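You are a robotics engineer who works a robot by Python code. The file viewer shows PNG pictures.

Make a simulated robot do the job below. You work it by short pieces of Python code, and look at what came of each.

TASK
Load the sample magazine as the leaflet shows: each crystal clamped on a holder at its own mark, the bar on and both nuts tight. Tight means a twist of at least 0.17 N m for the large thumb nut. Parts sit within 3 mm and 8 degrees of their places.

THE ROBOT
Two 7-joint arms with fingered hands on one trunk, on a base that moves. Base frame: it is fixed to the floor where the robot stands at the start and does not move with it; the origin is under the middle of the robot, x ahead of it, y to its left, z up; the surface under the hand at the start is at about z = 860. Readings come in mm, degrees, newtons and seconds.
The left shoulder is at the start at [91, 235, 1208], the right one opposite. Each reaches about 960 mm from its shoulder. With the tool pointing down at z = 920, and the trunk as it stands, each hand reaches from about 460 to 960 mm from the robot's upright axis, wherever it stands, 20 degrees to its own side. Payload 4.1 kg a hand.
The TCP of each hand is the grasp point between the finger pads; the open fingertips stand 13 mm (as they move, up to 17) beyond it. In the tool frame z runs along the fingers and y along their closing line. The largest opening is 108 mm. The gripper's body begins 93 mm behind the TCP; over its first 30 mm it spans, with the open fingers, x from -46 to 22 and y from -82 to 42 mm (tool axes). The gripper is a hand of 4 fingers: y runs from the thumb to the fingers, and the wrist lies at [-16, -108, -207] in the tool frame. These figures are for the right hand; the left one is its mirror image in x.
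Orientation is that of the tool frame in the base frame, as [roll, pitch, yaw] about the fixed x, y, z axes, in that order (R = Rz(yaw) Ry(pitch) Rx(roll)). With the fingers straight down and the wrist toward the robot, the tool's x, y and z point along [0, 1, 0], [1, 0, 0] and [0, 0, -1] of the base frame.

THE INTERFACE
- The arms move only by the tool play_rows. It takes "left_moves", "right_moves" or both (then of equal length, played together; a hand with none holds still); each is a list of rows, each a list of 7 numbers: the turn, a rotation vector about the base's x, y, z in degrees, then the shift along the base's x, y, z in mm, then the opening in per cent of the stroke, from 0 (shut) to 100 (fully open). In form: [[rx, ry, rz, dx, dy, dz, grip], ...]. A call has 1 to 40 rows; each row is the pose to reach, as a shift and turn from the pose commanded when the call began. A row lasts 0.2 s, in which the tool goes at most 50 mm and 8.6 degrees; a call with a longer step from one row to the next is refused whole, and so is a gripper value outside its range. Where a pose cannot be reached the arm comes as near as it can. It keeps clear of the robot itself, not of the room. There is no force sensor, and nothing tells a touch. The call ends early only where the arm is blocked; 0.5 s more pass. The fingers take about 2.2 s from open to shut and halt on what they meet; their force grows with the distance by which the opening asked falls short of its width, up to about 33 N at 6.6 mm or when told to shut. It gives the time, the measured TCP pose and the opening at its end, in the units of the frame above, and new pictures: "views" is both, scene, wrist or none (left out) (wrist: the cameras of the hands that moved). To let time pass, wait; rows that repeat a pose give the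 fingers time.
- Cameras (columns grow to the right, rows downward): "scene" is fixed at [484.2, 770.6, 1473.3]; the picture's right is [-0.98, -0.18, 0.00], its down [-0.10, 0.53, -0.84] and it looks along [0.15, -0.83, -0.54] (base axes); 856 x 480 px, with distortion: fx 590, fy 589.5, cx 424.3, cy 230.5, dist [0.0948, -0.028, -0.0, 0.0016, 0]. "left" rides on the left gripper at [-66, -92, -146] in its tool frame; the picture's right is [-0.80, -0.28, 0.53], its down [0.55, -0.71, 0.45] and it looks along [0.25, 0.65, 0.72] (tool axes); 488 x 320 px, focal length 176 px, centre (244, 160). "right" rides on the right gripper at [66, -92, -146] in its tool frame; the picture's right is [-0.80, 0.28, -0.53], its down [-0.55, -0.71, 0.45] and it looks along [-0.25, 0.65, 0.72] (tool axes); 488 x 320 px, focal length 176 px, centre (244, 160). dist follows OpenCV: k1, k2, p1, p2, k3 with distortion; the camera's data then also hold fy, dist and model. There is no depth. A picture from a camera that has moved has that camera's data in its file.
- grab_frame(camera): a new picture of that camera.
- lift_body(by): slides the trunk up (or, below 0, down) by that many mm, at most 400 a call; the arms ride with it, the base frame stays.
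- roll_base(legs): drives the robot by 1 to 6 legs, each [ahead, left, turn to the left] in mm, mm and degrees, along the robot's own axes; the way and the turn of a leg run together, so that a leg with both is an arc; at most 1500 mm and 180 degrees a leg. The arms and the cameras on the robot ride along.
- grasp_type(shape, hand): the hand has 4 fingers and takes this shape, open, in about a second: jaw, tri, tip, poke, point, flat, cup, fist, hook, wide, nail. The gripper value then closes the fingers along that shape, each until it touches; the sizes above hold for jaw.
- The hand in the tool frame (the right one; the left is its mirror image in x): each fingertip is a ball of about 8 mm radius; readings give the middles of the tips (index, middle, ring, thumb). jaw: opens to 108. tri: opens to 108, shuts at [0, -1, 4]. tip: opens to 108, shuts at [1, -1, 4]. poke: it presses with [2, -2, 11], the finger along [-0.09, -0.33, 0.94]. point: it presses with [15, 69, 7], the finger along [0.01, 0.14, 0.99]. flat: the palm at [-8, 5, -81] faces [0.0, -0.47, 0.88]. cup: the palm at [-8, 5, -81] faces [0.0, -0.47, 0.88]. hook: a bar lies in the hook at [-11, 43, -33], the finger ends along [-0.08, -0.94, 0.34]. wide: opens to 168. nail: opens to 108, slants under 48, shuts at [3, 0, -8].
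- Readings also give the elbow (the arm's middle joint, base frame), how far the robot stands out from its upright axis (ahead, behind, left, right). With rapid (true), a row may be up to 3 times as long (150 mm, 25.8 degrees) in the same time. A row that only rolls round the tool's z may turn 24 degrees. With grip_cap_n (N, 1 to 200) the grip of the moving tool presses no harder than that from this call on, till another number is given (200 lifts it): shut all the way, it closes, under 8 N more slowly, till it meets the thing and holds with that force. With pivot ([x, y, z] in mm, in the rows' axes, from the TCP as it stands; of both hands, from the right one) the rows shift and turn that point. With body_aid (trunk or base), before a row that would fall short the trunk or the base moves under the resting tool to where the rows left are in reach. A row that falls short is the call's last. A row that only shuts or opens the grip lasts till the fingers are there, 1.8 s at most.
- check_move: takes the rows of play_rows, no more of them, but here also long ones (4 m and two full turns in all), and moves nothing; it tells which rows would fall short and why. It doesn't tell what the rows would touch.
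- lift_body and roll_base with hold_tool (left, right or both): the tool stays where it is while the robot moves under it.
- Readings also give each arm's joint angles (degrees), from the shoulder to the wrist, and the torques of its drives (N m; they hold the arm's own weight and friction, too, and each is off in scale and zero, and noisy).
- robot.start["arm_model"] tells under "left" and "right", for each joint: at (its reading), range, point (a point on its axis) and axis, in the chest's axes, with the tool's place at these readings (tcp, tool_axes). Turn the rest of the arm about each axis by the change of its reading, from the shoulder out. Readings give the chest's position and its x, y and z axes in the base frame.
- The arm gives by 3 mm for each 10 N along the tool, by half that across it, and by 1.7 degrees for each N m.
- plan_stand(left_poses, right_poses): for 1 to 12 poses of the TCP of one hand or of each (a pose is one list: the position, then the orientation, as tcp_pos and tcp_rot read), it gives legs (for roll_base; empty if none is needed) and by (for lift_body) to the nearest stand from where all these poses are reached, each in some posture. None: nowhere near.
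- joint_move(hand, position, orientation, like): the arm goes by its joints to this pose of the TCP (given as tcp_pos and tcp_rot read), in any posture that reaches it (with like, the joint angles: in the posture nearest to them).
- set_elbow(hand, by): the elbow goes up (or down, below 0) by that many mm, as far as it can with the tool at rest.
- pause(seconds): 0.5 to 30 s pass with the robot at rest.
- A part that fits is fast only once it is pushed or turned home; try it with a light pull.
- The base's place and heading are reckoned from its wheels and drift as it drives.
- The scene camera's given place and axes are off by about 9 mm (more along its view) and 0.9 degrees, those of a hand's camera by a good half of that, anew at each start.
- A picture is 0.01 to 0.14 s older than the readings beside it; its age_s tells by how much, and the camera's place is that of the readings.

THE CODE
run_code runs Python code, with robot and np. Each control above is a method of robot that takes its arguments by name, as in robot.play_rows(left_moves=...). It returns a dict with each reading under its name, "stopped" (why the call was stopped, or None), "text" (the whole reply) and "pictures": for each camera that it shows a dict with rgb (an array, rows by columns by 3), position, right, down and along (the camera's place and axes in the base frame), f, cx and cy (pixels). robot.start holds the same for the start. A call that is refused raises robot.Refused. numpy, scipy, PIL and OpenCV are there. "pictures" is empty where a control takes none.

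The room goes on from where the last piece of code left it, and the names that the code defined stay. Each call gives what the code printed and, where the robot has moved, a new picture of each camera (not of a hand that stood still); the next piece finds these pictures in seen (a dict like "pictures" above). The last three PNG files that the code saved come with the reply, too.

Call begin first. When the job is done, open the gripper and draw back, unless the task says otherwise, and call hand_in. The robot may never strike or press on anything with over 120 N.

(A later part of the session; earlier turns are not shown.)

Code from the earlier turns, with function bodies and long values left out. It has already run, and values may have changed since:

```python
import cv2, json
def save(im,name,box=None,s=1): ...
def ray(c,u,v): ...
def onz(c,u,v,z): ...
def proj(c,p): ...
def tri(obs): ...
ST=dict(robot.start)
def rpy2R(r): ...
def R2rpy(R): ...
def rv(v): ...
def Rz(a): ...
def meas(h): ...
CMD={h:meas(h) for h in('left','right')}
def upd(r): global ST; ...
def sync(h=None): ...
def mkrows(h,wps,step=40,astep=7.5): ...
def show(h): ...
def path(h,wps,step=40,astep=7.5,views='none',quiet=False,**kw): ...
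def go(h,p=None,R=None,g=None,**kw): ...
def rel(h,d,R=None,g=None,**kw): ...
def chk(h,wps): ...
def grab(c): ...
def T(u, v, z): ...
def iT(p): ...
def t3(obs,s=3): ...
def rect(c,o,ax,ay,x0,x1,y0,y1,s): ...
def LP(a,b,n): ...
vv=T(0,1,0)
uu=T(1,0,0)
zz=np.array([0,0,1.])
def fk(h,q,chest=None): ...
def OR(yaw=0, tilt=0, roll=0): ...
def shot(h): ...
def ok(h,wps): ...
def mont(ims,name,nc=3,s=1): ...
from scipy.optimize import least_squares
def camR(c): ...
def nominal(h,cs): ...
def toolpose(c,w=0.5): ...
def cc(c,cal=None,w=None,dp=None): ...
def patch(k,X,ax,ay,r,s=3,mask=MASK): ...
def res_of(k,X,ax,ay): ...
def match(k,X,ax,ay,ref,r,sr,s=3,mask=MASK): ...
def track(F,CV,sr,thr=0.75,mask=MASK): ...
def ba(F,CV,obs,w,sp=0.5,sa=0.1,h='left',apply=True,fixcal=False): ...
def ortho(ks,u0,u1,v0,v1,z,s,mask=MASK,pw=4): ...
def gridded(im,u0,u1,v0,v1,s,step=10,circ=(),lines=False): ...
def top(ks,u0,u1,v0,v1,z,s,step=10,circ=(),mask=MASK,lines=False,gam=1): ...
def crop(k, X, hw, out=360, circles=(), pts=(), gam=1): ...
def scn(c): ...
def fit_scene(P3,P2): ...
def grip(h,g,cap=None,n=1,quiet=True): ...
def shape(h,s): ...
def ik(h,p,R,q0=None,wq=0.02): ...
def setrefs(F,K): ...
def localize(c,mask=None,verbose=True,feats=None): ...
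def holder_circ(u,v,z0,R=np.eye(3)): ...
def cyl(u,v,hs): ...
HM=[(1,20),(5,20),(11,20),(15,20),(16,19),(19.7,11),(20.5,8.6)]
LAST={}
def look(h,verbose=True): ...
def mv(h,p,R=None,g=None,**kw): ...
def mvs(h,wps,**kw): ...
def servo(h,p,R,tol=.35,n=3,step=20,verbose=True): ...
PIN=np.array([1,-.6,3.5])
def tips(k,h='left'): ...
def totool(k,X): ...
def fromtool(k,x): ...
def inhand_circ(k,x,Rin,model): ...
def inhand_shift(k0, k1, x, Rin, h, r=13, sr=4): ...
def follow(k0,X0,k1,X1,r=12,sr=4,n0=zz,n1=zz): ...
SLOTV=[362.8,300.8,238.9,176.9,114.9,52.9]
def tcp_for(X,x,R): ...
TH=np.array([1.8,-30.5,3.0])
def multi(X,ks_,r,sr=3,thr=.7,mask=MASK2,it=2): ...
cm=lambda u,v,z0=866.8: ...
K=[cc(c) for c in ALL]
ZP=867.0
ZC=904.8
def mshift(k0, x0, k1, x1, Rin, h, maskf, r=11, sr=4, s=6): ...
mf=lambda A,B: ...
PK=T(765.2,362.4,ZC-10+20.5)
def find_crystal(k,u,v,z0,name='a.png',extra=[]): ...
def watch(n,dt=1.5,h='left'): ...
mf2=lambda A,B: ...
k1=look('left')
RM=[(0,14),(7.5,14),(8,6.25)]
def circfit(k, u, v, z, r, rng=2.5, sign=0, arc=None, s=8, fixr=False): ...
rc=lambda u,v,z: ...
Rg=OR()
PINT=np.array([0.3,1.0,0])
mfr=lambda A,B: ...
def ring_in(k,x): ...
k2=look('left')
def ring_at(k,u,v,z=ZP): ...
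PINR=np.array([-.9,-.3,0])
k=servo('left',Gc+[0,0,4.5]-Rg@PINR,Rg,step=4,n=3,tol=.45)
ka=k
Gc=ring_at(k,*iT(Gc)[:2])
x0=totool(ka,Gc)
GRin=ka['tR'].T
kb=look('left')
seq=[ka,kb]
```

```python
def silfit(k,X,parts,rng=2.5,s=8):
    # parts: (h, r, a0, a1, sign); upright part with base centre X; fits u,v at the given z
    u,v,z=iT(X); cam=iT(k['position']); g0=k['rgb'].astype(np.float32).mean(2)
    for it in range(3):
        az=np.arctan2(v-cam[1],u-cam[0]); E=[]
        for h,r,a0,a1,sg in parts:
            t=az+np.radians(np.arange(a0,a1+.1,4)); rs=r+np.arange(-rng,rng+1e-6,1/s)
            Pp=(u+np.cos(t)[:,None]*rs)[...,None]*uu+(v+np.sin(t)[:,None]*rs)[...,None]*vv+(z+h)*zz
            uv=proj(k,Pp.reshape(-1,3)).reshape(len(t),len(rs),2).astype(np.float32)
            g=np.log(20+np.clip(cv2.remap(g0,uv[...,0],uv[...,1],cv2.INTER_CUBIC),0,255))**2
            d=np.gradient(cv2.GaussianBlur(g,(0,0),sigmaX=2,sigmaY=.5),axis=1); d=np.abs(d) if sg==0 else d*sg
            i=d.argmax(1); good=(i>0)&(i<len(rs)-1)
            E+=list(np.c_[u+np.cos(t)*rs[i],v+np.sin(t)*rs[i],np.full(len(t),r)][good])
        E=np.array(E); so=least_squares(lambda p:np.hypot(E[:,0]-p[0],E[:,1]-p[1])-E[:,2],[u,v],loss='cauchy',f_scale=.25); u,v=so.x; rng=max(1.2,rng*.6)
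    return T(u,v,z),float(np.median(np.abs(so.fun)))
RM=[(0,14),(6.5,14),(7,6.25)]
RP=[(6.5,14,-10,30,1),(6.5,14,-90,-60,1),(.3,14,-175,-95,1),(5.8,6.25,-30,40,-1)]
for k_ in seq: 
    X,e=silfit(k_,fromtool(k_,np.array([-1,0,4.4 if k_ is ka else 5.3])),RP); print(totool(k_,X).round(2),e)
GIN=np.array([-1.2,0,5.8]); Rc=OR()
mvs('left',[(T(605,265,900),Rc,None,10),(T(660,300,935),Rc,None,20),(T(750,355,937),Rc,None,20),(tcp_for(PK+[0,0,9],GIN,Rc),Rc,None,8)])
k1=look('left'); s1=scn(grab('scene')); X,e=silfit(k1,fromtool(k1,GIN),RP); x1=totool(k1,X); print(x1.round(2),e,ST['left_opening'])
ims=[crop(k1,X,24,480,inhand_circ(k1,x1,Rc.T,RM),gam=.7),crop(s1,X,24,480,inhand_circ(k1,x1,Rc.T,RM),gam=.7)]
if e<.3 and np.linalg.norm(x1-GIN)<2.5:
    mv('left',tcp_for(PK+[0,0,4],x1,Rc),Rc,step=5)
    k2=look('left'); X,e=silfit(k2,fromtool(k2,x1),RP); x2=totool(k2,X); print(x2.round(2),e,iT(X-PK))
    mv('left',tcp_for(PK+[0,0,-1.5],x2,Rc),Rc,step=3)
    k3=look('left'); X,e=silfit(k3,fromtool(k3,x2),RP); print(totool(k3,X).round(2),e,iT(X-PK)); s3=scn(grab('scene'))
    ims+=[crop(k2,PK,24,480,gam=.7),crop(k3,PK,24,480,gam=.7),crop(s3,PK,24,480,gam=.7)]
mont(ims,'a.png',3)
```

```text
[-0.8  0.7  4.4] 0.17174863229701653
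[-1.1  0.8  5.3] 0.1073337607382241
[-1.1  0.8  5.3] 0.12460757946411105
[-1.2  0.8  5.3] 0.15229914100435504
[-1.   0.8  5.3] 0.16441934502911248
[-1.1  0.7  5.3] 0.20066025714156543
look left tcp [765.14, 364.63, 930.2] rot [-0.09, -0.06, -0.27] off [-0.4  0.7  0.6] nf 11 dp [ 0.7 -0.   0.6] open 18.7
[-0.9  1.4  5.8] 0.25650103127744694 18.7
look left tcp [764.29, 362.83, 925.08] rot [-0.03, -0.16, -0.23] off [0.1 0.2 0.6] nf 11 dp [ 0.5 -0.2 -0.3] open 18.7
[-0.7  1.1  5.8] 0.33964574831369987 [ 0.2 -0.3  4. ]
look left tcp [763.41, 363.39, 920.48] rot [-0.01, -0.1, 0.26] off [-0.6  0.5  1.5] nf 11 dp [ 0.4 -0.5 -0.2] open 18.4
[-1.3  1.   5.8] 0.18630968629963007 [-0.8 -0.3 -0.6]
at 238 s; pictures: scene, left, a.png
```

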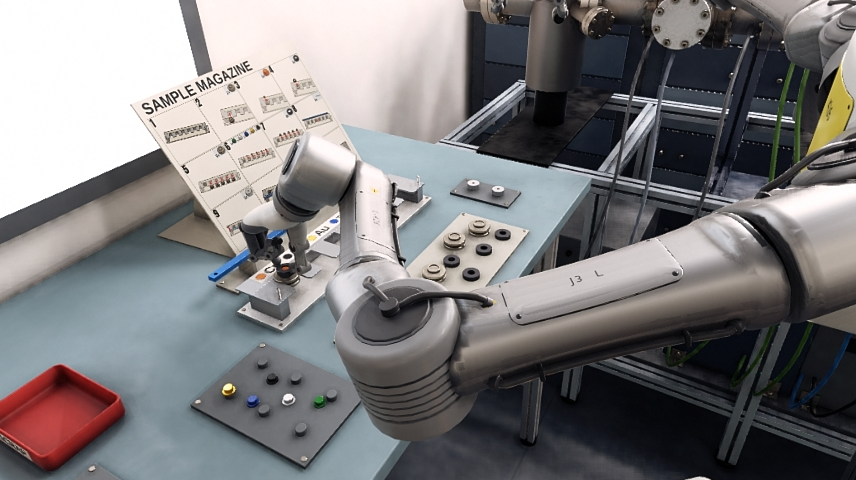

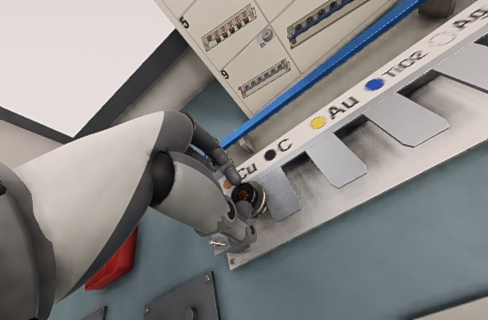

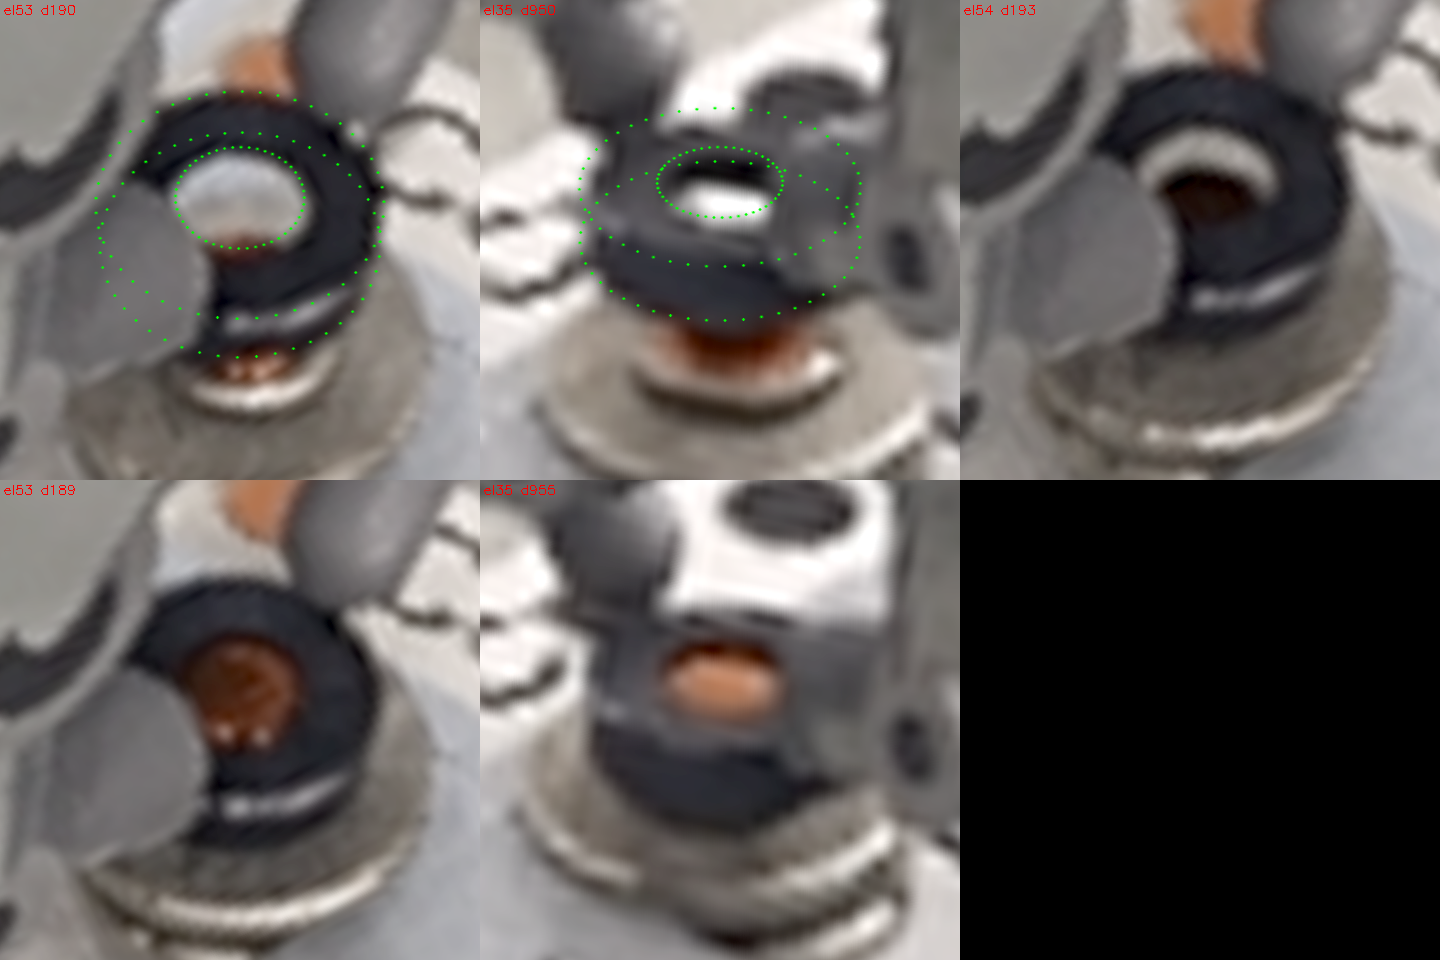

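```python
ims=[];ims2=[]
for dz,du in ((-2.2,.5),(-2.0,0),(-2.0,0)):
    rel('left',T(du,0,dz),quiet=True); k4=look('left'); s4=scn(grab('scene')); print(ST['left_opening'],ST['left_fingertips'][0],ST['left_fingertips'][3],ST['left_joint torques'])
    ims.append(crop(k4,PK,24,480,[(PK+[0,0,h-4.5],r) for h,r in RM],gam=.7)); ims2.append(crop(s4,PK,24,480,gam=.7))
mont(ims+ims2,'a.png',3)
```

```text
look left tcp [763.73, 363.42, 917.94] rot [0.02, -0.07, 0.27] off [-0.8  0.5  1.1] nf 11 dp [-0.1  0.  -0.2] open 18.4
18.4 [-2.0, 17.9, -7.0] [-0.5, -17.4, -7.8] [20.94, 13.87, 8.01, 1.15, -1.53, -0.25, 0.26]
look left tcp [764.17, 363.93, 916.0] rot [0.03, -0.06, 0.27] off [-0.4  1.   1.2] nf 11 dp [ 0.   0.5 -0.9] open 18.4
18.4 [-2.0, 17.9, -7.0] [-0.5, -17.4, -7.8] [21.21, 14.88, 7.91, 1.15, -1.58, 0.14, 0.26]
look left tcp [764.07, 363.79, 915.86] rot [0.06, -0.21, 0.29] off [-0.5  0.9  3.1] nf 11 dp [-0.1 -0.3 -0.4] open 19.1
19.1 [-2.0, 17.9, -7.0] [0.0, -18.8, -7.8] [19.22, 13.27, 6.89, 0.9, -1.12, -0.17, 0.21]
at 240 s; pictures: scene, left, a.png
```

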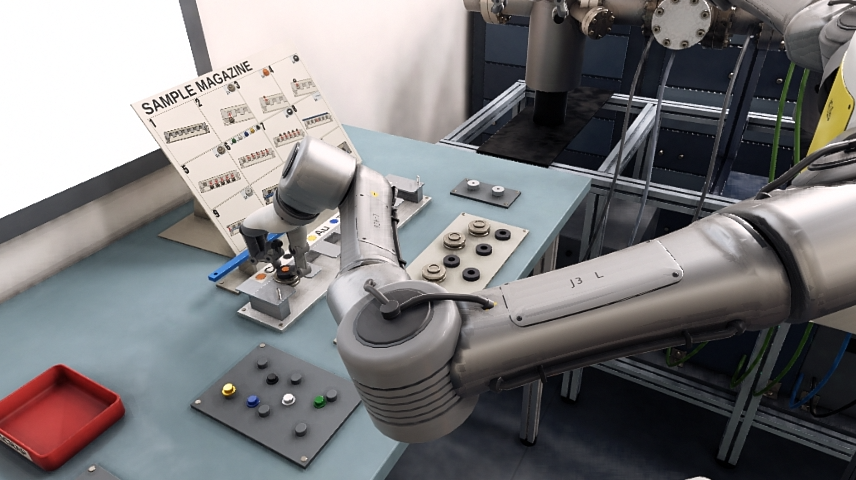

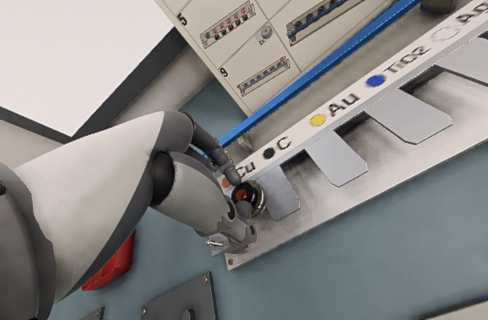

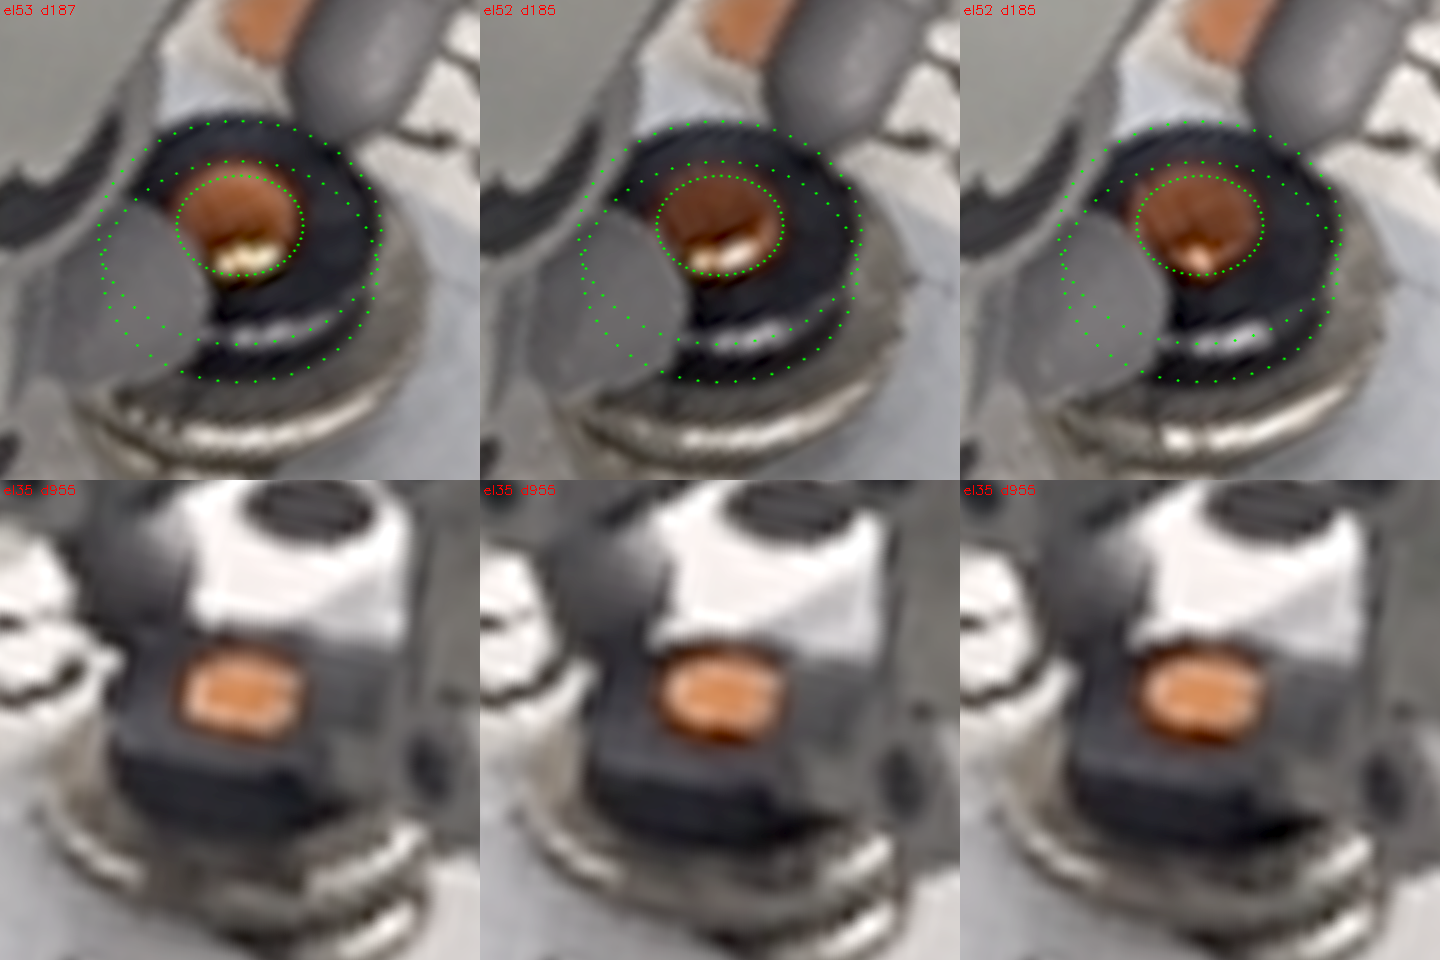

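```python
ims=[];ims2=[]
for dz in (-2,4,2,2):
    rel('left',T(0,0,dz),quiet=True); k4=look('left'); s4=scn(grab('scene')); print(ST['left_opening'],ST['left_fingertips'][0],ST['left_fingertips'][3],ST['left_joint torques'])
    ims.append(crop(k4,PK,24,360,[(PK+[0,0,h-4.5],r) for h,r in RM],gam=.7)); ims2.append(crop(s4,PK,24,360,gam=.7))
mont(ims+ims2,'a.png',4)
```

```text
look left tcp [764.13, 363.63, 915.22] rot [0.02, -0.27, 0.22] off [-0.4  0.7  4.4] nf 11 dp [-0.   0.4 -0.3] open 20.5
20.5 [-2.1, 18.1, -8.4] [-0.4, -19.5, -9.8] [18.42, 11.68, 6.26, 0.4, -0.72, -0.39, 0.2]
look left tcp [764.39, 363.64, 915.19] rot [0.01, -0.12, 0.25] off [-0.1  0.7  0.4] nf 11 dp [ 0.   0.4 -0.4] open 21.0
21.0 [-2.1, 18.1, -8.4] [-0.4, -19.5, -9.8] [20.72, 14.92, 8.37, 1.07, -1.41, -0.15, 0.31]
look left tcp [763.89, 363.59, 915.78] rot [-0.02, -0.04, 0.27] off [-0.6  0.7 -1. ] nf 11 dp [ 0.1 -0.2 -0.8] open 20.4
20.4 [-2.5, 18.1, -7.2] [-0.4, -19.5, -9.8] [23.76, 15.8, 9.15, 1.45, -1.91, 0.09, 0.24]
look left tcp [764.36, 362.82, 919.55] rot [-0.03, -0.11, 0.24] off [-0.2 -0.1  0.8] nf 11 dp [-0.5  0.7 -1. ] open 16.2
16.2 [-2.6, 13.3, -8.7] [-0.9, -13.8, -10.1] [22.02, 14.18, 8.37, 1.03, -1.54, 0.09, 0.19]
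at 243 s; pictures: scene, left, a.png
```

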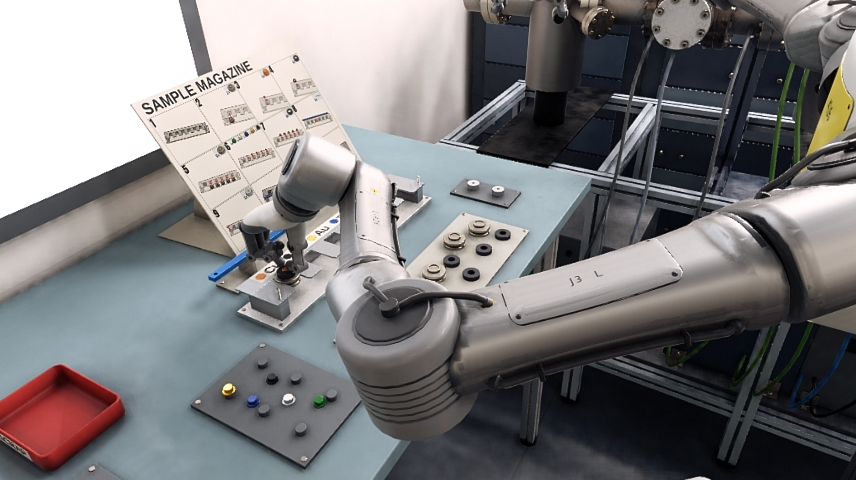

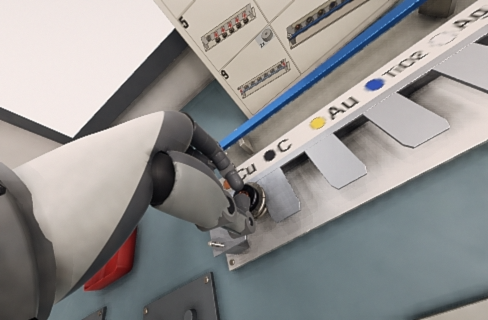

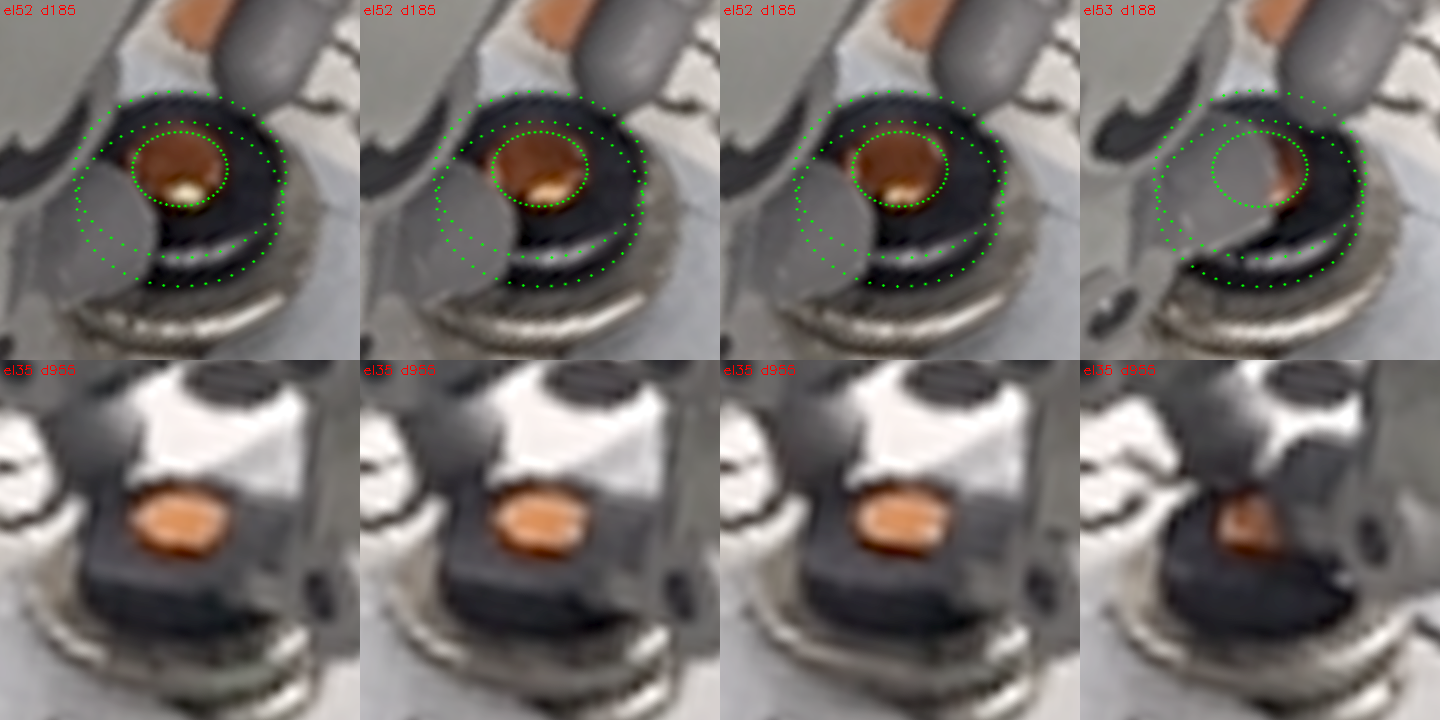

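```python
grip('left',30); mv('left',T(768,378,948),Rc,step=8); k3=look('left'); sd=scn(grab('scene'))
X,e=silfit(k3,PK-[0,0,4.5],[(6.5,14,-80,80,1),(.3,14,-180,-100,1),(.3,14,100,180,1)]); print(iT(X),e)
mont([crop(k3,PK,26,700,gam=.7),crop(sd,PK,26,700,gam=.7)],'a.png',2)
```

```text
look left tcp [767.85, 378.63, 948.06] rot [-0.01, -0.07, 0.26] off [-0.3  0.5  0.8] nf 11 dp [-0.  -0.6 -0.1] open 32.3
[764.2 362.2 910.8] 0.18175665940131758
at 245 s; pictures: scene, left, a.png
```

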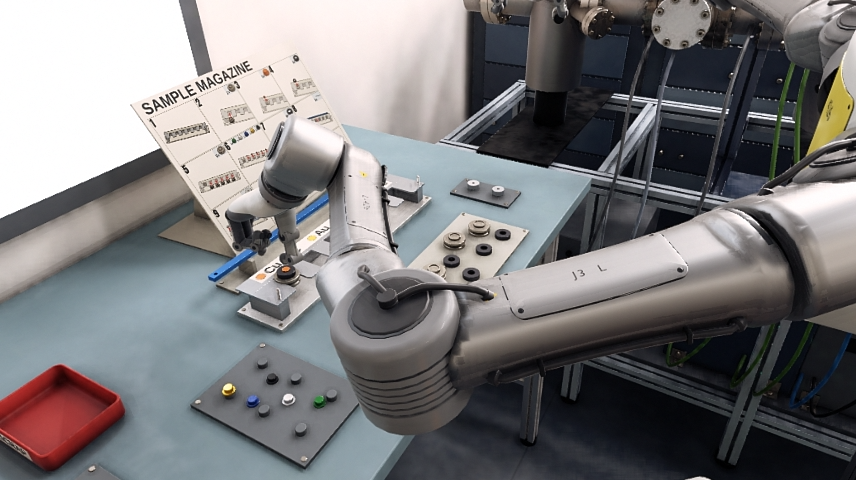

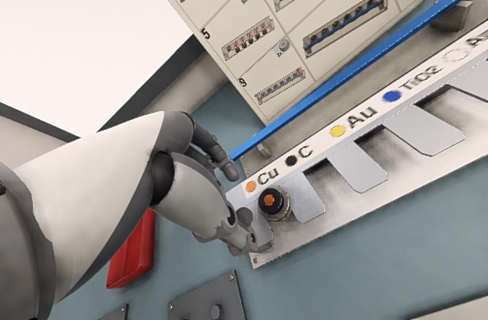

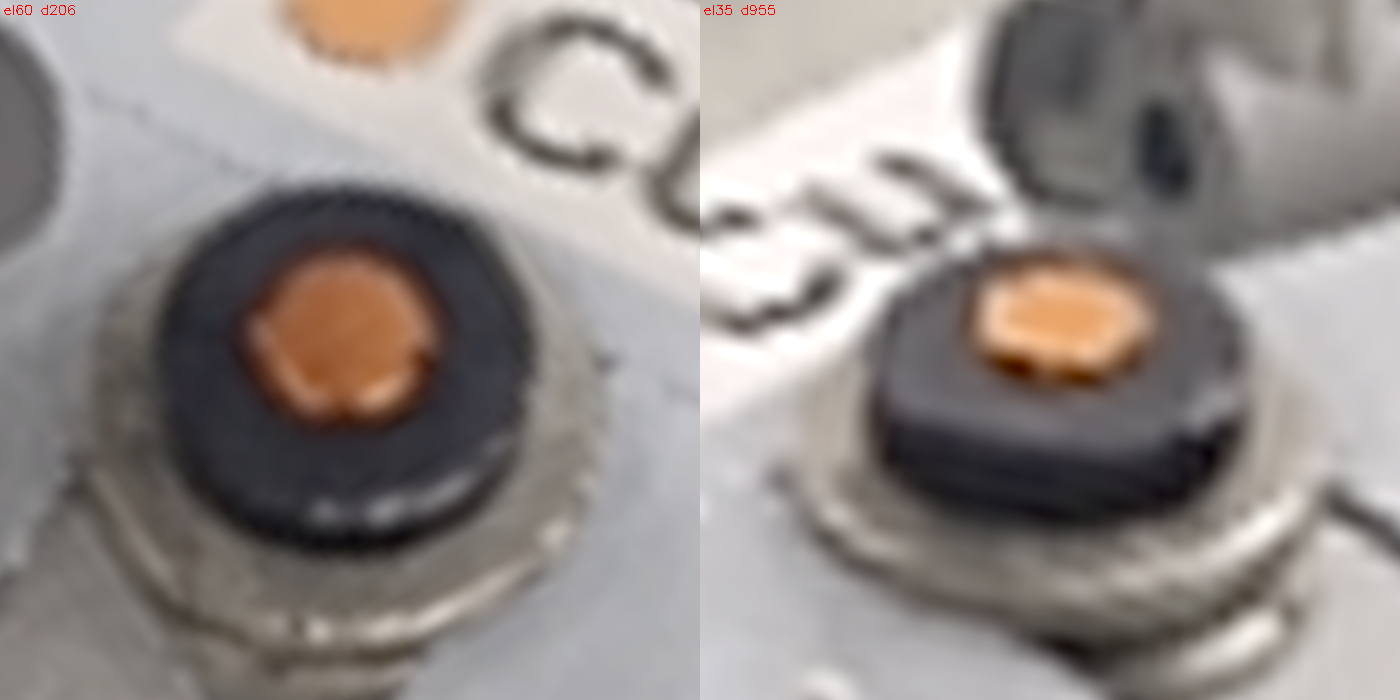

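```python
Z0=866.9; ZI=895.3
HPARTS=[(15,20,-85,60,0),(1,20,-175,-95,0),(19.7,11,-175,-95,0)]
HB=[(15,20,-85,20,0),(15.9,11,-178,-100,0),(15.9,11,130,178,0)]
def holder_pick(u,v):
    R=OR(); Hc=T(u,v,Z0)
    mv('left',T(u+5,v+12,935),R); look('left',False)
    if ST['left_shape']!='tip': shape('left','tip')
    grip('left',49,cap=15)
    k=servo('left',Hc+[0,0,38]-R@PIN,R,n=1,verbose=False)
    X,e=silfit(k,Hc,HPARTS); print('holder',iT(X),round(e,2)); assert np.linalg.norm(X-Hc)<2.5
    Hc=X; im0=crop(k,Hc+[0,0,12],30,360,[(Hc+[0,0,h],r) for h,r in HM])
    servo('left',Hc+[0,0,20]-R@PIN,R,step=8,n=1,verbose=False)
    ka=servo('left',Hc+[0,0,13]-R@PIN,R,step=5,n=2,tol=.6)
    grip('left',0,cap=15,n=2,quiet=False); kb=look('left')
    x=totool(kb,Hc); x[2]=(x[2]+totool(ka,Hc)[2])/2; Rin=kb['tR'].T
    X,e=silfit(kb,fromtool(kb,x),[(15,20,-95,-55,0),(1,20,-175,-95,0),(19.7,11,-175,-95,0)]); x=totool(kb,X)
    rel('left',[0,0,36],step=8,quiet=True); kc=look('left'); sh=inhand_shift(kb,kc,x,Rin,20); print('in hand',x,sh,ST['left_opening'])
    x1=x+np.array(sh[0])
    return dict(x=x,x1=x1,Rin=Rin,kb=kb,kc=kc,sh=sh,ims=[im0,crop(kb,Hc+[0,0,12],30,360,inhand_circ(kb,x,Rin,HM)),crop(kc,fromtool(kc,x)+[0,0,12],30,360,inhand_circ(kc,x1,Rin,HM))])
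def holder_in(H,i):
    x1,Rin,kb=H['x1'],H['Rin'],H['kb']; Rh=Rin.T; v=SLOTV[i]; ims=H['ims']
    assert np.linalg.norm(H['sh'][0])<2.2 and H['sh'][1]>.75
    mvs('left',[(tcp_for(T(685,v,ZI+7),x1,Rh),Rh,None,25),(tcp_for(T(706,v,ZI),x1,Rh),Rh,None,10)]); look('left',False)
    for u in (718,729,741):
        k=servo('left',tcp_for(T(u,v,ZI),x1,Rh),Rh,tol=.6,n=3 if u==718 else 1,step=4)
        sh=inhand_shift(kb,k,H['x'],Rin,20); Hn=fromtool(k,x1); print(u,sh,ST['left_opening'])
        if u>718: ims.append(crop(k,Hn+T(5,0,12),40,360))
        if sh is None or np.linalg.norm(np.array(sh[0])-H['sh'][0])>1.3 or iT(Hn)[0]<u-2: print('resistance'); ims.append(crop(k,Hn+T(5,0,12),40,360)); return False
    return True
def holder_home(i,ims):
    v=SLOTV[i]; grip('left',41,n=2); k=look('left',False); th0=iT(fromtool(k,TH)); Rp=OR(0,12)
    mv('left',tcp_for(T(th0[0]-1,v,908.3),TH,Rp),Rp,astep=4)
    for u in (728,739.3): k=servo('left',tcp_for(T(u,v,908.3),TH,Rp),Rp,n=1,step=4)
    mvs('left',[(tcp_for(T(733,v,909),TH,Rp),Rp,None,5),(tcp_for(T(730,v,945),TH,Rp),Rp,None,15),(T(760,v+15,950),OR())])
    k=look('left',False); X,e=silfit(k,T(765,v,ZC-10),[(15,20,-80,80,0),(15.9,11,-178,-100,0),(15.9,11,100,178,0)]); print('seated at',iT(X),round(e,2))
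    ims.append(crop(k,X+[0,0,14],32,360,[(X+[0,0,h],r) for h,r in HM[3:]])); return X
HPOS={}
H=holder_pick(600,306)
if holder_in(H,1): HPOS[1]=holder_home(1,H['ims'])
mont(H['ims'],'a.png',3)
```

```text
holder [598.7 305.4 866.9] 0.17
 servo err [-0.54, -0.19, 0.67] ang [-0.08, 0.21, 0.35] nf 3
 servo err [-0.0, 0.28, -0.35] ang [0.07, -0.35, -0.12] nf 3
grip 0 33.6 [[0.0, 23.6, 4.3], [8.4, -3.7, -57.8], [26.7, -7.1, -66.3], [2.3, -27.2, 2.9]]
look left tcp [599.13, 304.76, 882.88] rot [0.15, -0.32, -0.15] off [-0.2  0.7  1.3] nf 3 dp [0.2 0.5 0.3] open 33.6
look left tcp [598.91, 303.95, 918.03] rot [0.16, -0.28, -0.08] off [-0.5 -0.1  0.4] nf 4 dp [0.1 0.5 0.4] open 33.3
in hand [ 0.4 -2.1 16.1] ([-0.12, -0.27, -0.0], 0.96) 33.3
 servo err [-0.65, 0.15, 0.51] ang [-0.0, 0.03, 0.01] nf 12
 servo err [0.37, -0.47, 0.0] ang [-0.03, 0.02, 0.01] nf 12
718 ([-0.2, 0.1, 0.0], 0.94) 32.9
 servo err [-0.01, -0.6, -0.22] ang [-0.04, 0.04, -0.05] nf 12
729 ([-0.2, 0.13, 0.0], 0.93) 32.9
 servo err [0.3, 0.29, -0.04] ang [-0.0, 0.08, 0.03] nf 12
741 ([-0.08, -0.01, -0.0], 0.92) 32.9
 servo err [0.11, -0.24, -0.45] ang [-0.19, -0.01, -0.13] nf 16
 servo err [-0.33, 0.6, -0.6] ang [-0.23, 0.04, -0.13] nf 16
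seated at [765.  301.  894.8] 0.31
at 269 s; pictures: scene, left, a.png
```

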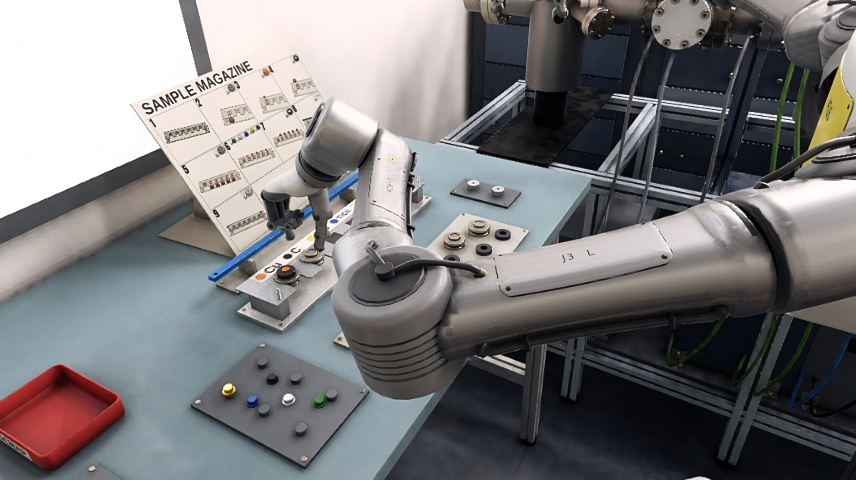

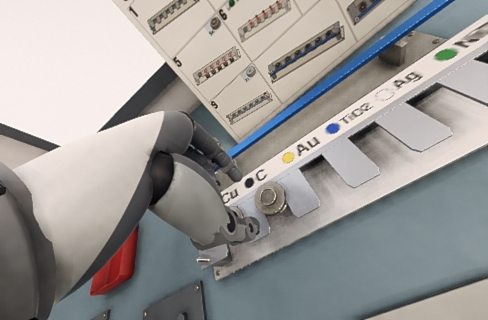

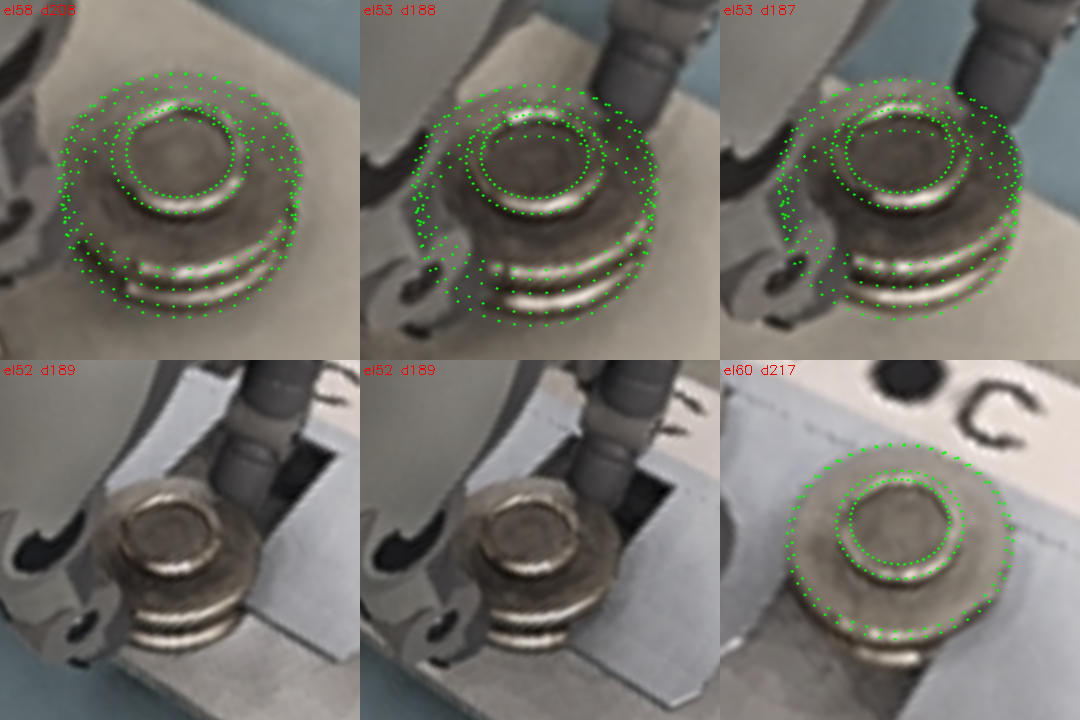

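```python
allims=[]
for (u,v),i in (((544.5,322.7),2),((584,210),3)):
    if not ok('left',[(T(u+5,v+12,935),OR()),(T(u,v,883),OR())]): break
    H=holder_pick(u,v); print(ST['left_joint angles'],iT(ST['left_elbow']))
    g=holder_in(H,i)
    if g: HPOS[i]=holder_home(i,H['ims'])
    allims+=H['ims']
    if not g: break
if allims: mont(allims,'a.png',4)
```

```text
holder [541.5 325.1 866.9] 0.15
Traceback (most recent call last):
  File "code58", line 5, in <module>
    H=holder_pick(u,v); print(ST['left_joint angles'],iT(ST['left_elbow']))
  File "code57", line 11, in holder_pick
    X,e=silfit(k,Hc,HPARTS); print('holder',iT(X),round(e,2)); assert np.linalg.norm(X-Hc)<2.5
                                                                      ^^^^^^^^^^^^^^^^^^^^^^^^
AssertionError
at 273 s; pictures: scene, left
```

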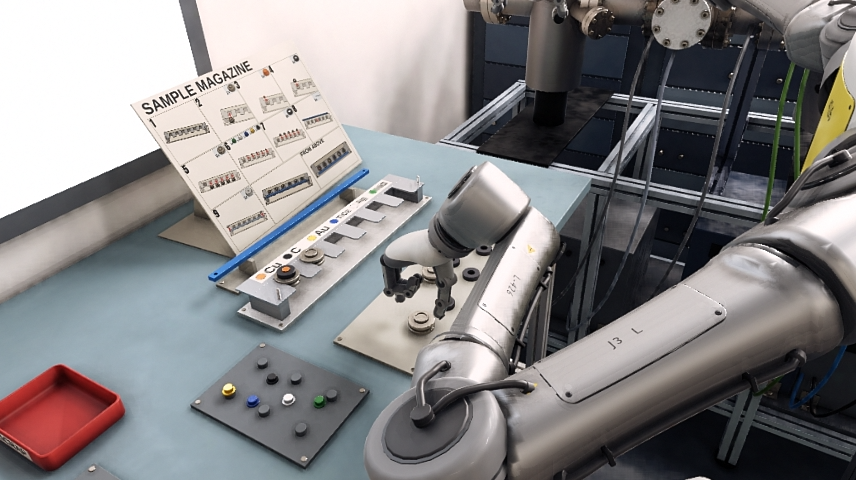

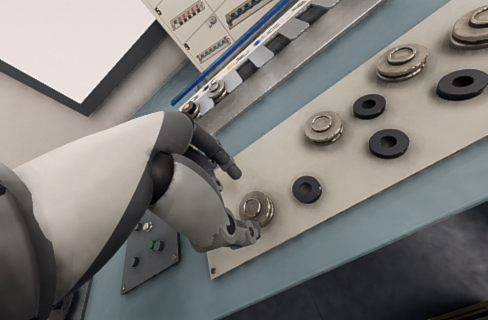

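```python
k=look('left'); X,e=silfit(k,T(541.5,325.1,Z0),HPARTS); print(iT(X),e)
allims=[]
if e<.3 and np.linalg.norm(iT(X)[:2]-[541.5,325.1])<1.5:
  for (u,v),i in ((tuple(iT(X)[:2]),2),((583.5,210),3)):
    if not ok('left',[(T(u+5,v+12,935),OR()),(T(u,v,883),OR())]): break
    H=holder_pick(u,v); print(ST['left_joint angles'],iT(ST['left_elbow']))
    g=holder_in(H,i)
    if g: HPOS[i]=holder_home(i,H['ims'])
    allims+=H['ims']
    if not g: break
if allims: mont(allims,'a.png',4)
```

```text
look left tcp [545.19, 321.56, 908.86] rot [-0.32, 0.36, -0.2] off [-0.1 -0.2  1. ] nf 4 dp [-0.1  0.2 -0.3] open 49.8
[541.5 325.1 866.9] 0.1528314325928939
holder [541.  325.1 866.9] 0.22
 servo err [-1.11, -1.3, -1.02] ang [-0.26, 0.34, 0.25] nf 1
 servo err [0.84, 0.32, -0.36] ang [0.32, 0.0, 0.24] nf 1
grip 0 33.2 [[0.4, 23.5, 4.2], [8.6, -2.8, -58.9], [27.2, -6.1, -68.2], [1.6, -25.5, 3.8]]
look left tcp [542.21, 324.3, 883.29] rot [0.3, 0.14, 0.24] off [-0.4 -0.4  0.5] nf 1 dp [0. 0. 0.] open 33.2
look left tcp [541.68, 324.65, 920.23] rot [0.26, 0.12, 0.23] off [-0.9 -0.   1.4] nf 4 dp [ 0.   0.5 -0.5] open 28.1
in hand [ 0.2 -2.4 16.3] None 28.1
Traceback (most recent call last):
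  File "code59", line 7, in <module>
    H=holder_pick(u,v); print(ST['left_joint angles'],iT(ST['left_elbow']))
  File "code57", line 19, in holder_pick
    x1=x+np.array(sh[0])
                  ~~^^^
TypeError: 'NoneType' object is not subscriptable
at 281 s; pictures: scene, left
```

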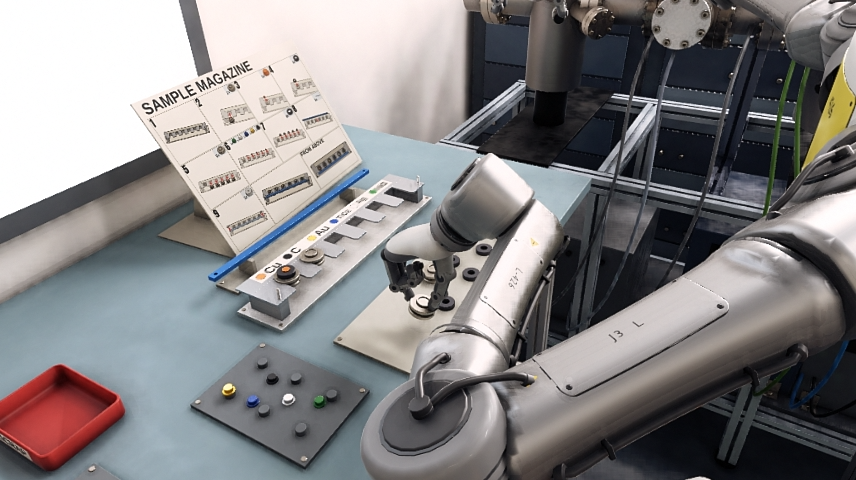

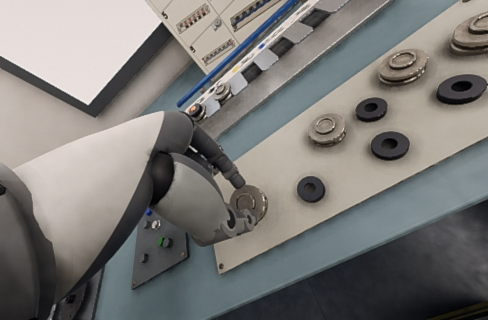

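```python
k=LAST['left']; k_=cc(dict(seen['left'],tp=k['raw']['tp'],tR=k['raw']['tR'],hand='left',dp=k['raw']['dp'])); sd=scn(seen['scene'])
X=fromtool(k,np.array([0,-2,10.])); print(ST['left_fingertips'])
mont([crop(k,X,40,700),crop(k_,X,40,700),crop(sd,X,40,700,pts=tips(k)),crop(sd,X,40,700,inhand_circ(k,np.array([.2,-2.4,16.3]),k['tR'].T,HM))],'a.png',2)
```

```text
[[0.0, 18.8, 3.8], [9.2, -2.7, -63.4], [27.2, -4.7, -70.8], [1.1, -22.0, 3.3]]
at 281 s; pictures: a.png
```

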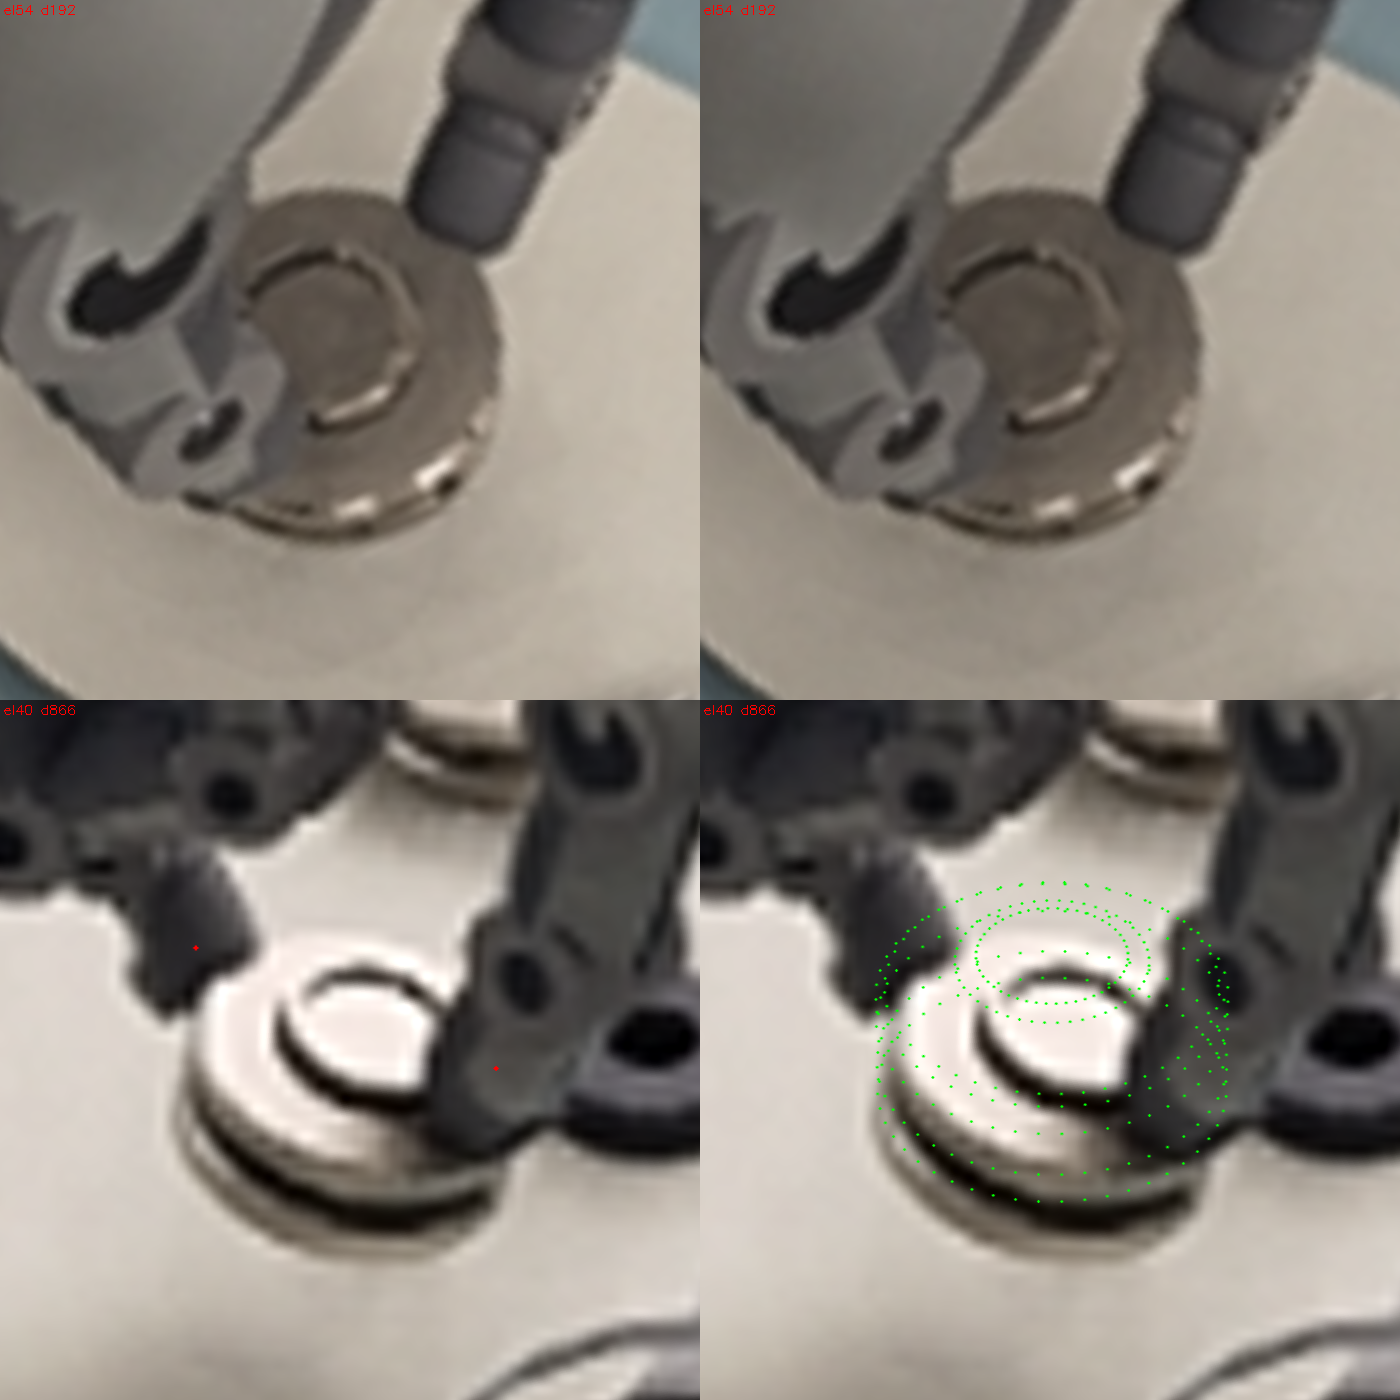

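```python
p0=CMD['left'][0].copy()
path('left',[(p0+[0,0,-18],None,None,9),(p0+[0,0,-26],None,None,4)],quiet=True); c1=shot('left'); s1=scn(grab('scene'))
grip('left',49); k1=look('left')
mv('left',T(543,324,908),OR(),step=8); k=look('left'); X,e=silfit(k,T(541.5,325.1,Z0),HPARTS,rng=5); print(iT(X),e)
mont([crop(cc(c1),X+[0,0,12],35,480),crop(s1,X+[0,0,12],35,480),crop(k,X+[0,0,12],35,480,[(X+[0,0,h],r) for h,r in HM])],'a.png',3)
```

```text
look left tcp [542.75, 324.49, 893.69] rot [0.27, 0.2, 0.22] off [ 0.1 -0.2  0.9] nf 1 dp [0. 0. 0.] open 56.4
look left tcp [542.36, 323.87, 908.11] rot [-0.17, -0.07, -0.31] off [-0.5 -0.3  1. ] nf 4 dp [-0.   0.1 -0.2] open 52.8
[542.4 325.3 866.9] 0.5204217585475188
at 285 s; pictures: scene, left, a.png
```

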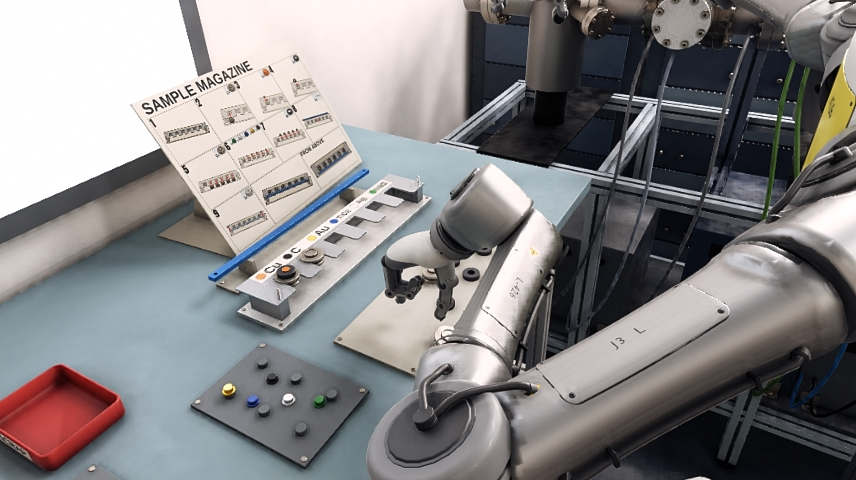

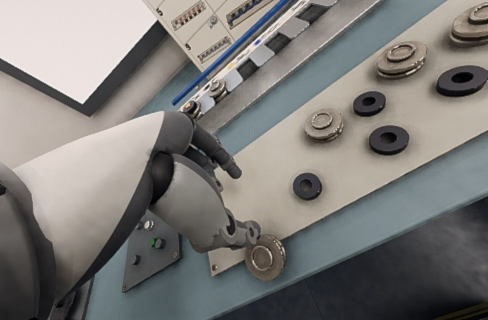

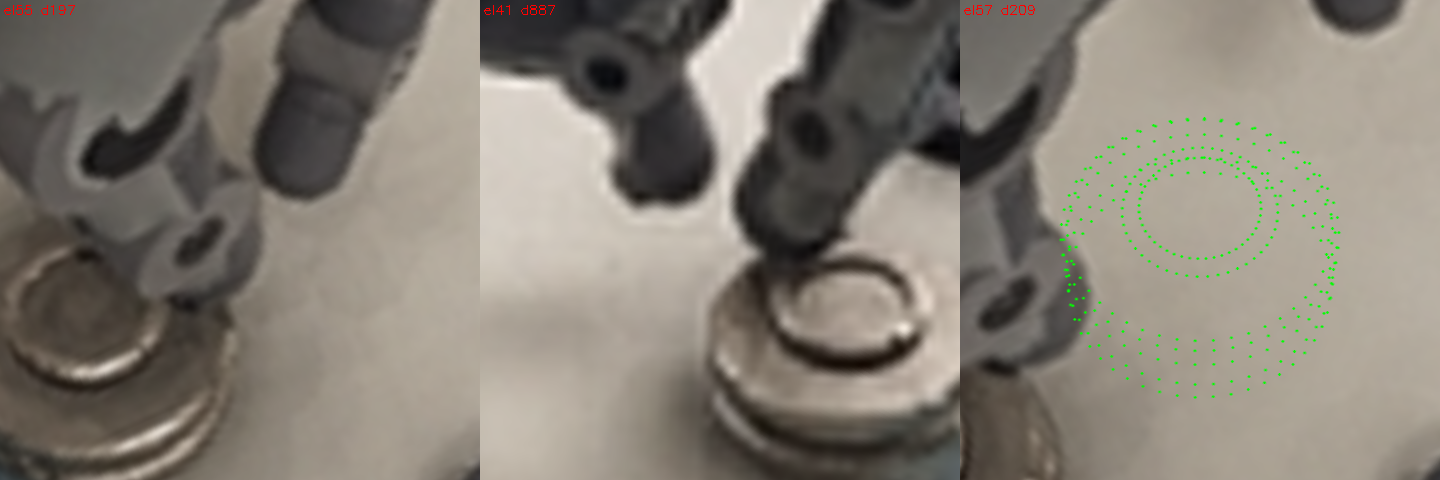

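```python
k0=k
mv('left',T(543,330,935),OR(),step=8); k1=look('left')
X=onz(k0,265,256,884); print(iT(X)); x=iT(X)
print(ok('left',[(T(520,365,930),OR(-20))]))
mv('left',T(520,365,930),OR(-20),step=15); k2=look('left'); print(ST['left_joint angles'],iT(ST['left_elbow']))
sd=scn(grab('scene'))
mont([crop(kx,X-[0,0,6],40,480) for kx in (k0,k1,k2,sd)]+[top([kx],x[0]-40,x[0]+40,x[1]-40,x[1]+40,ZP,6,mask=None) for kx in (k1,k2)],'a.png',3)
```

```text
look left tcp [542.33, 329.73, 935.61] rot [-0.09, -0.1, 0.14] off [-1.2 -0.6  1.6] nf 5 dp [-0.8 -0.   0.3] open 53.5
[489.  332.3 884. ]
True
look left tcp [520.04, 366.38, 930.42] rot [0.11, -0.2, -20.22] off [-1.1  0.8  2. ] nf 13 dp [-0.6 -0.  -0.4] open 53.8
[43.2, 77.2, -59.1, 141.4, 39.2, -62.9, 63.3] [ 242.3  709.8 1151.4]
Traceback (most recent call last):
  File "code62", line 8, in <module>
    mont([crop(kx,X-[0,0,6],40,480) for kx in (k0,k1,k2,sd)]+[top([kx],x[0]-40,x[0]+40,x[1]-40,x[1]+40,ZP,6,mask=None) for kx in (k1,k2)],'a.png',3)
    ~~~~^^^^^^^^^^^^^^^^^^^^^^^^^^^^^^^^^^^^^^^^^^^^^^^^^^^^^^^^^^^^^^^^^^^^^^^^^^^^^^^^^^^^^^^^^^^^^^^^^^^^^^^^^^^^^^^^^^^^^^^^^^^^^^^^^^^^^^^^^^^^
  File "code12", line 22, in mont
    save(np.vstack([np.hstack(ims[i:i+nc]) for i in range(0,len(ims),nc)]),name,s=s)
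                    ~~~~~~~~~^^^^^^^^^^^^^
ValueError: all the input array dimensions except for the concatenation axis must match exactly, but along dimension 0, the array at index 0 has size 480 and the array at index 1 has size 481
at 287 s; pictures: scene, left
```

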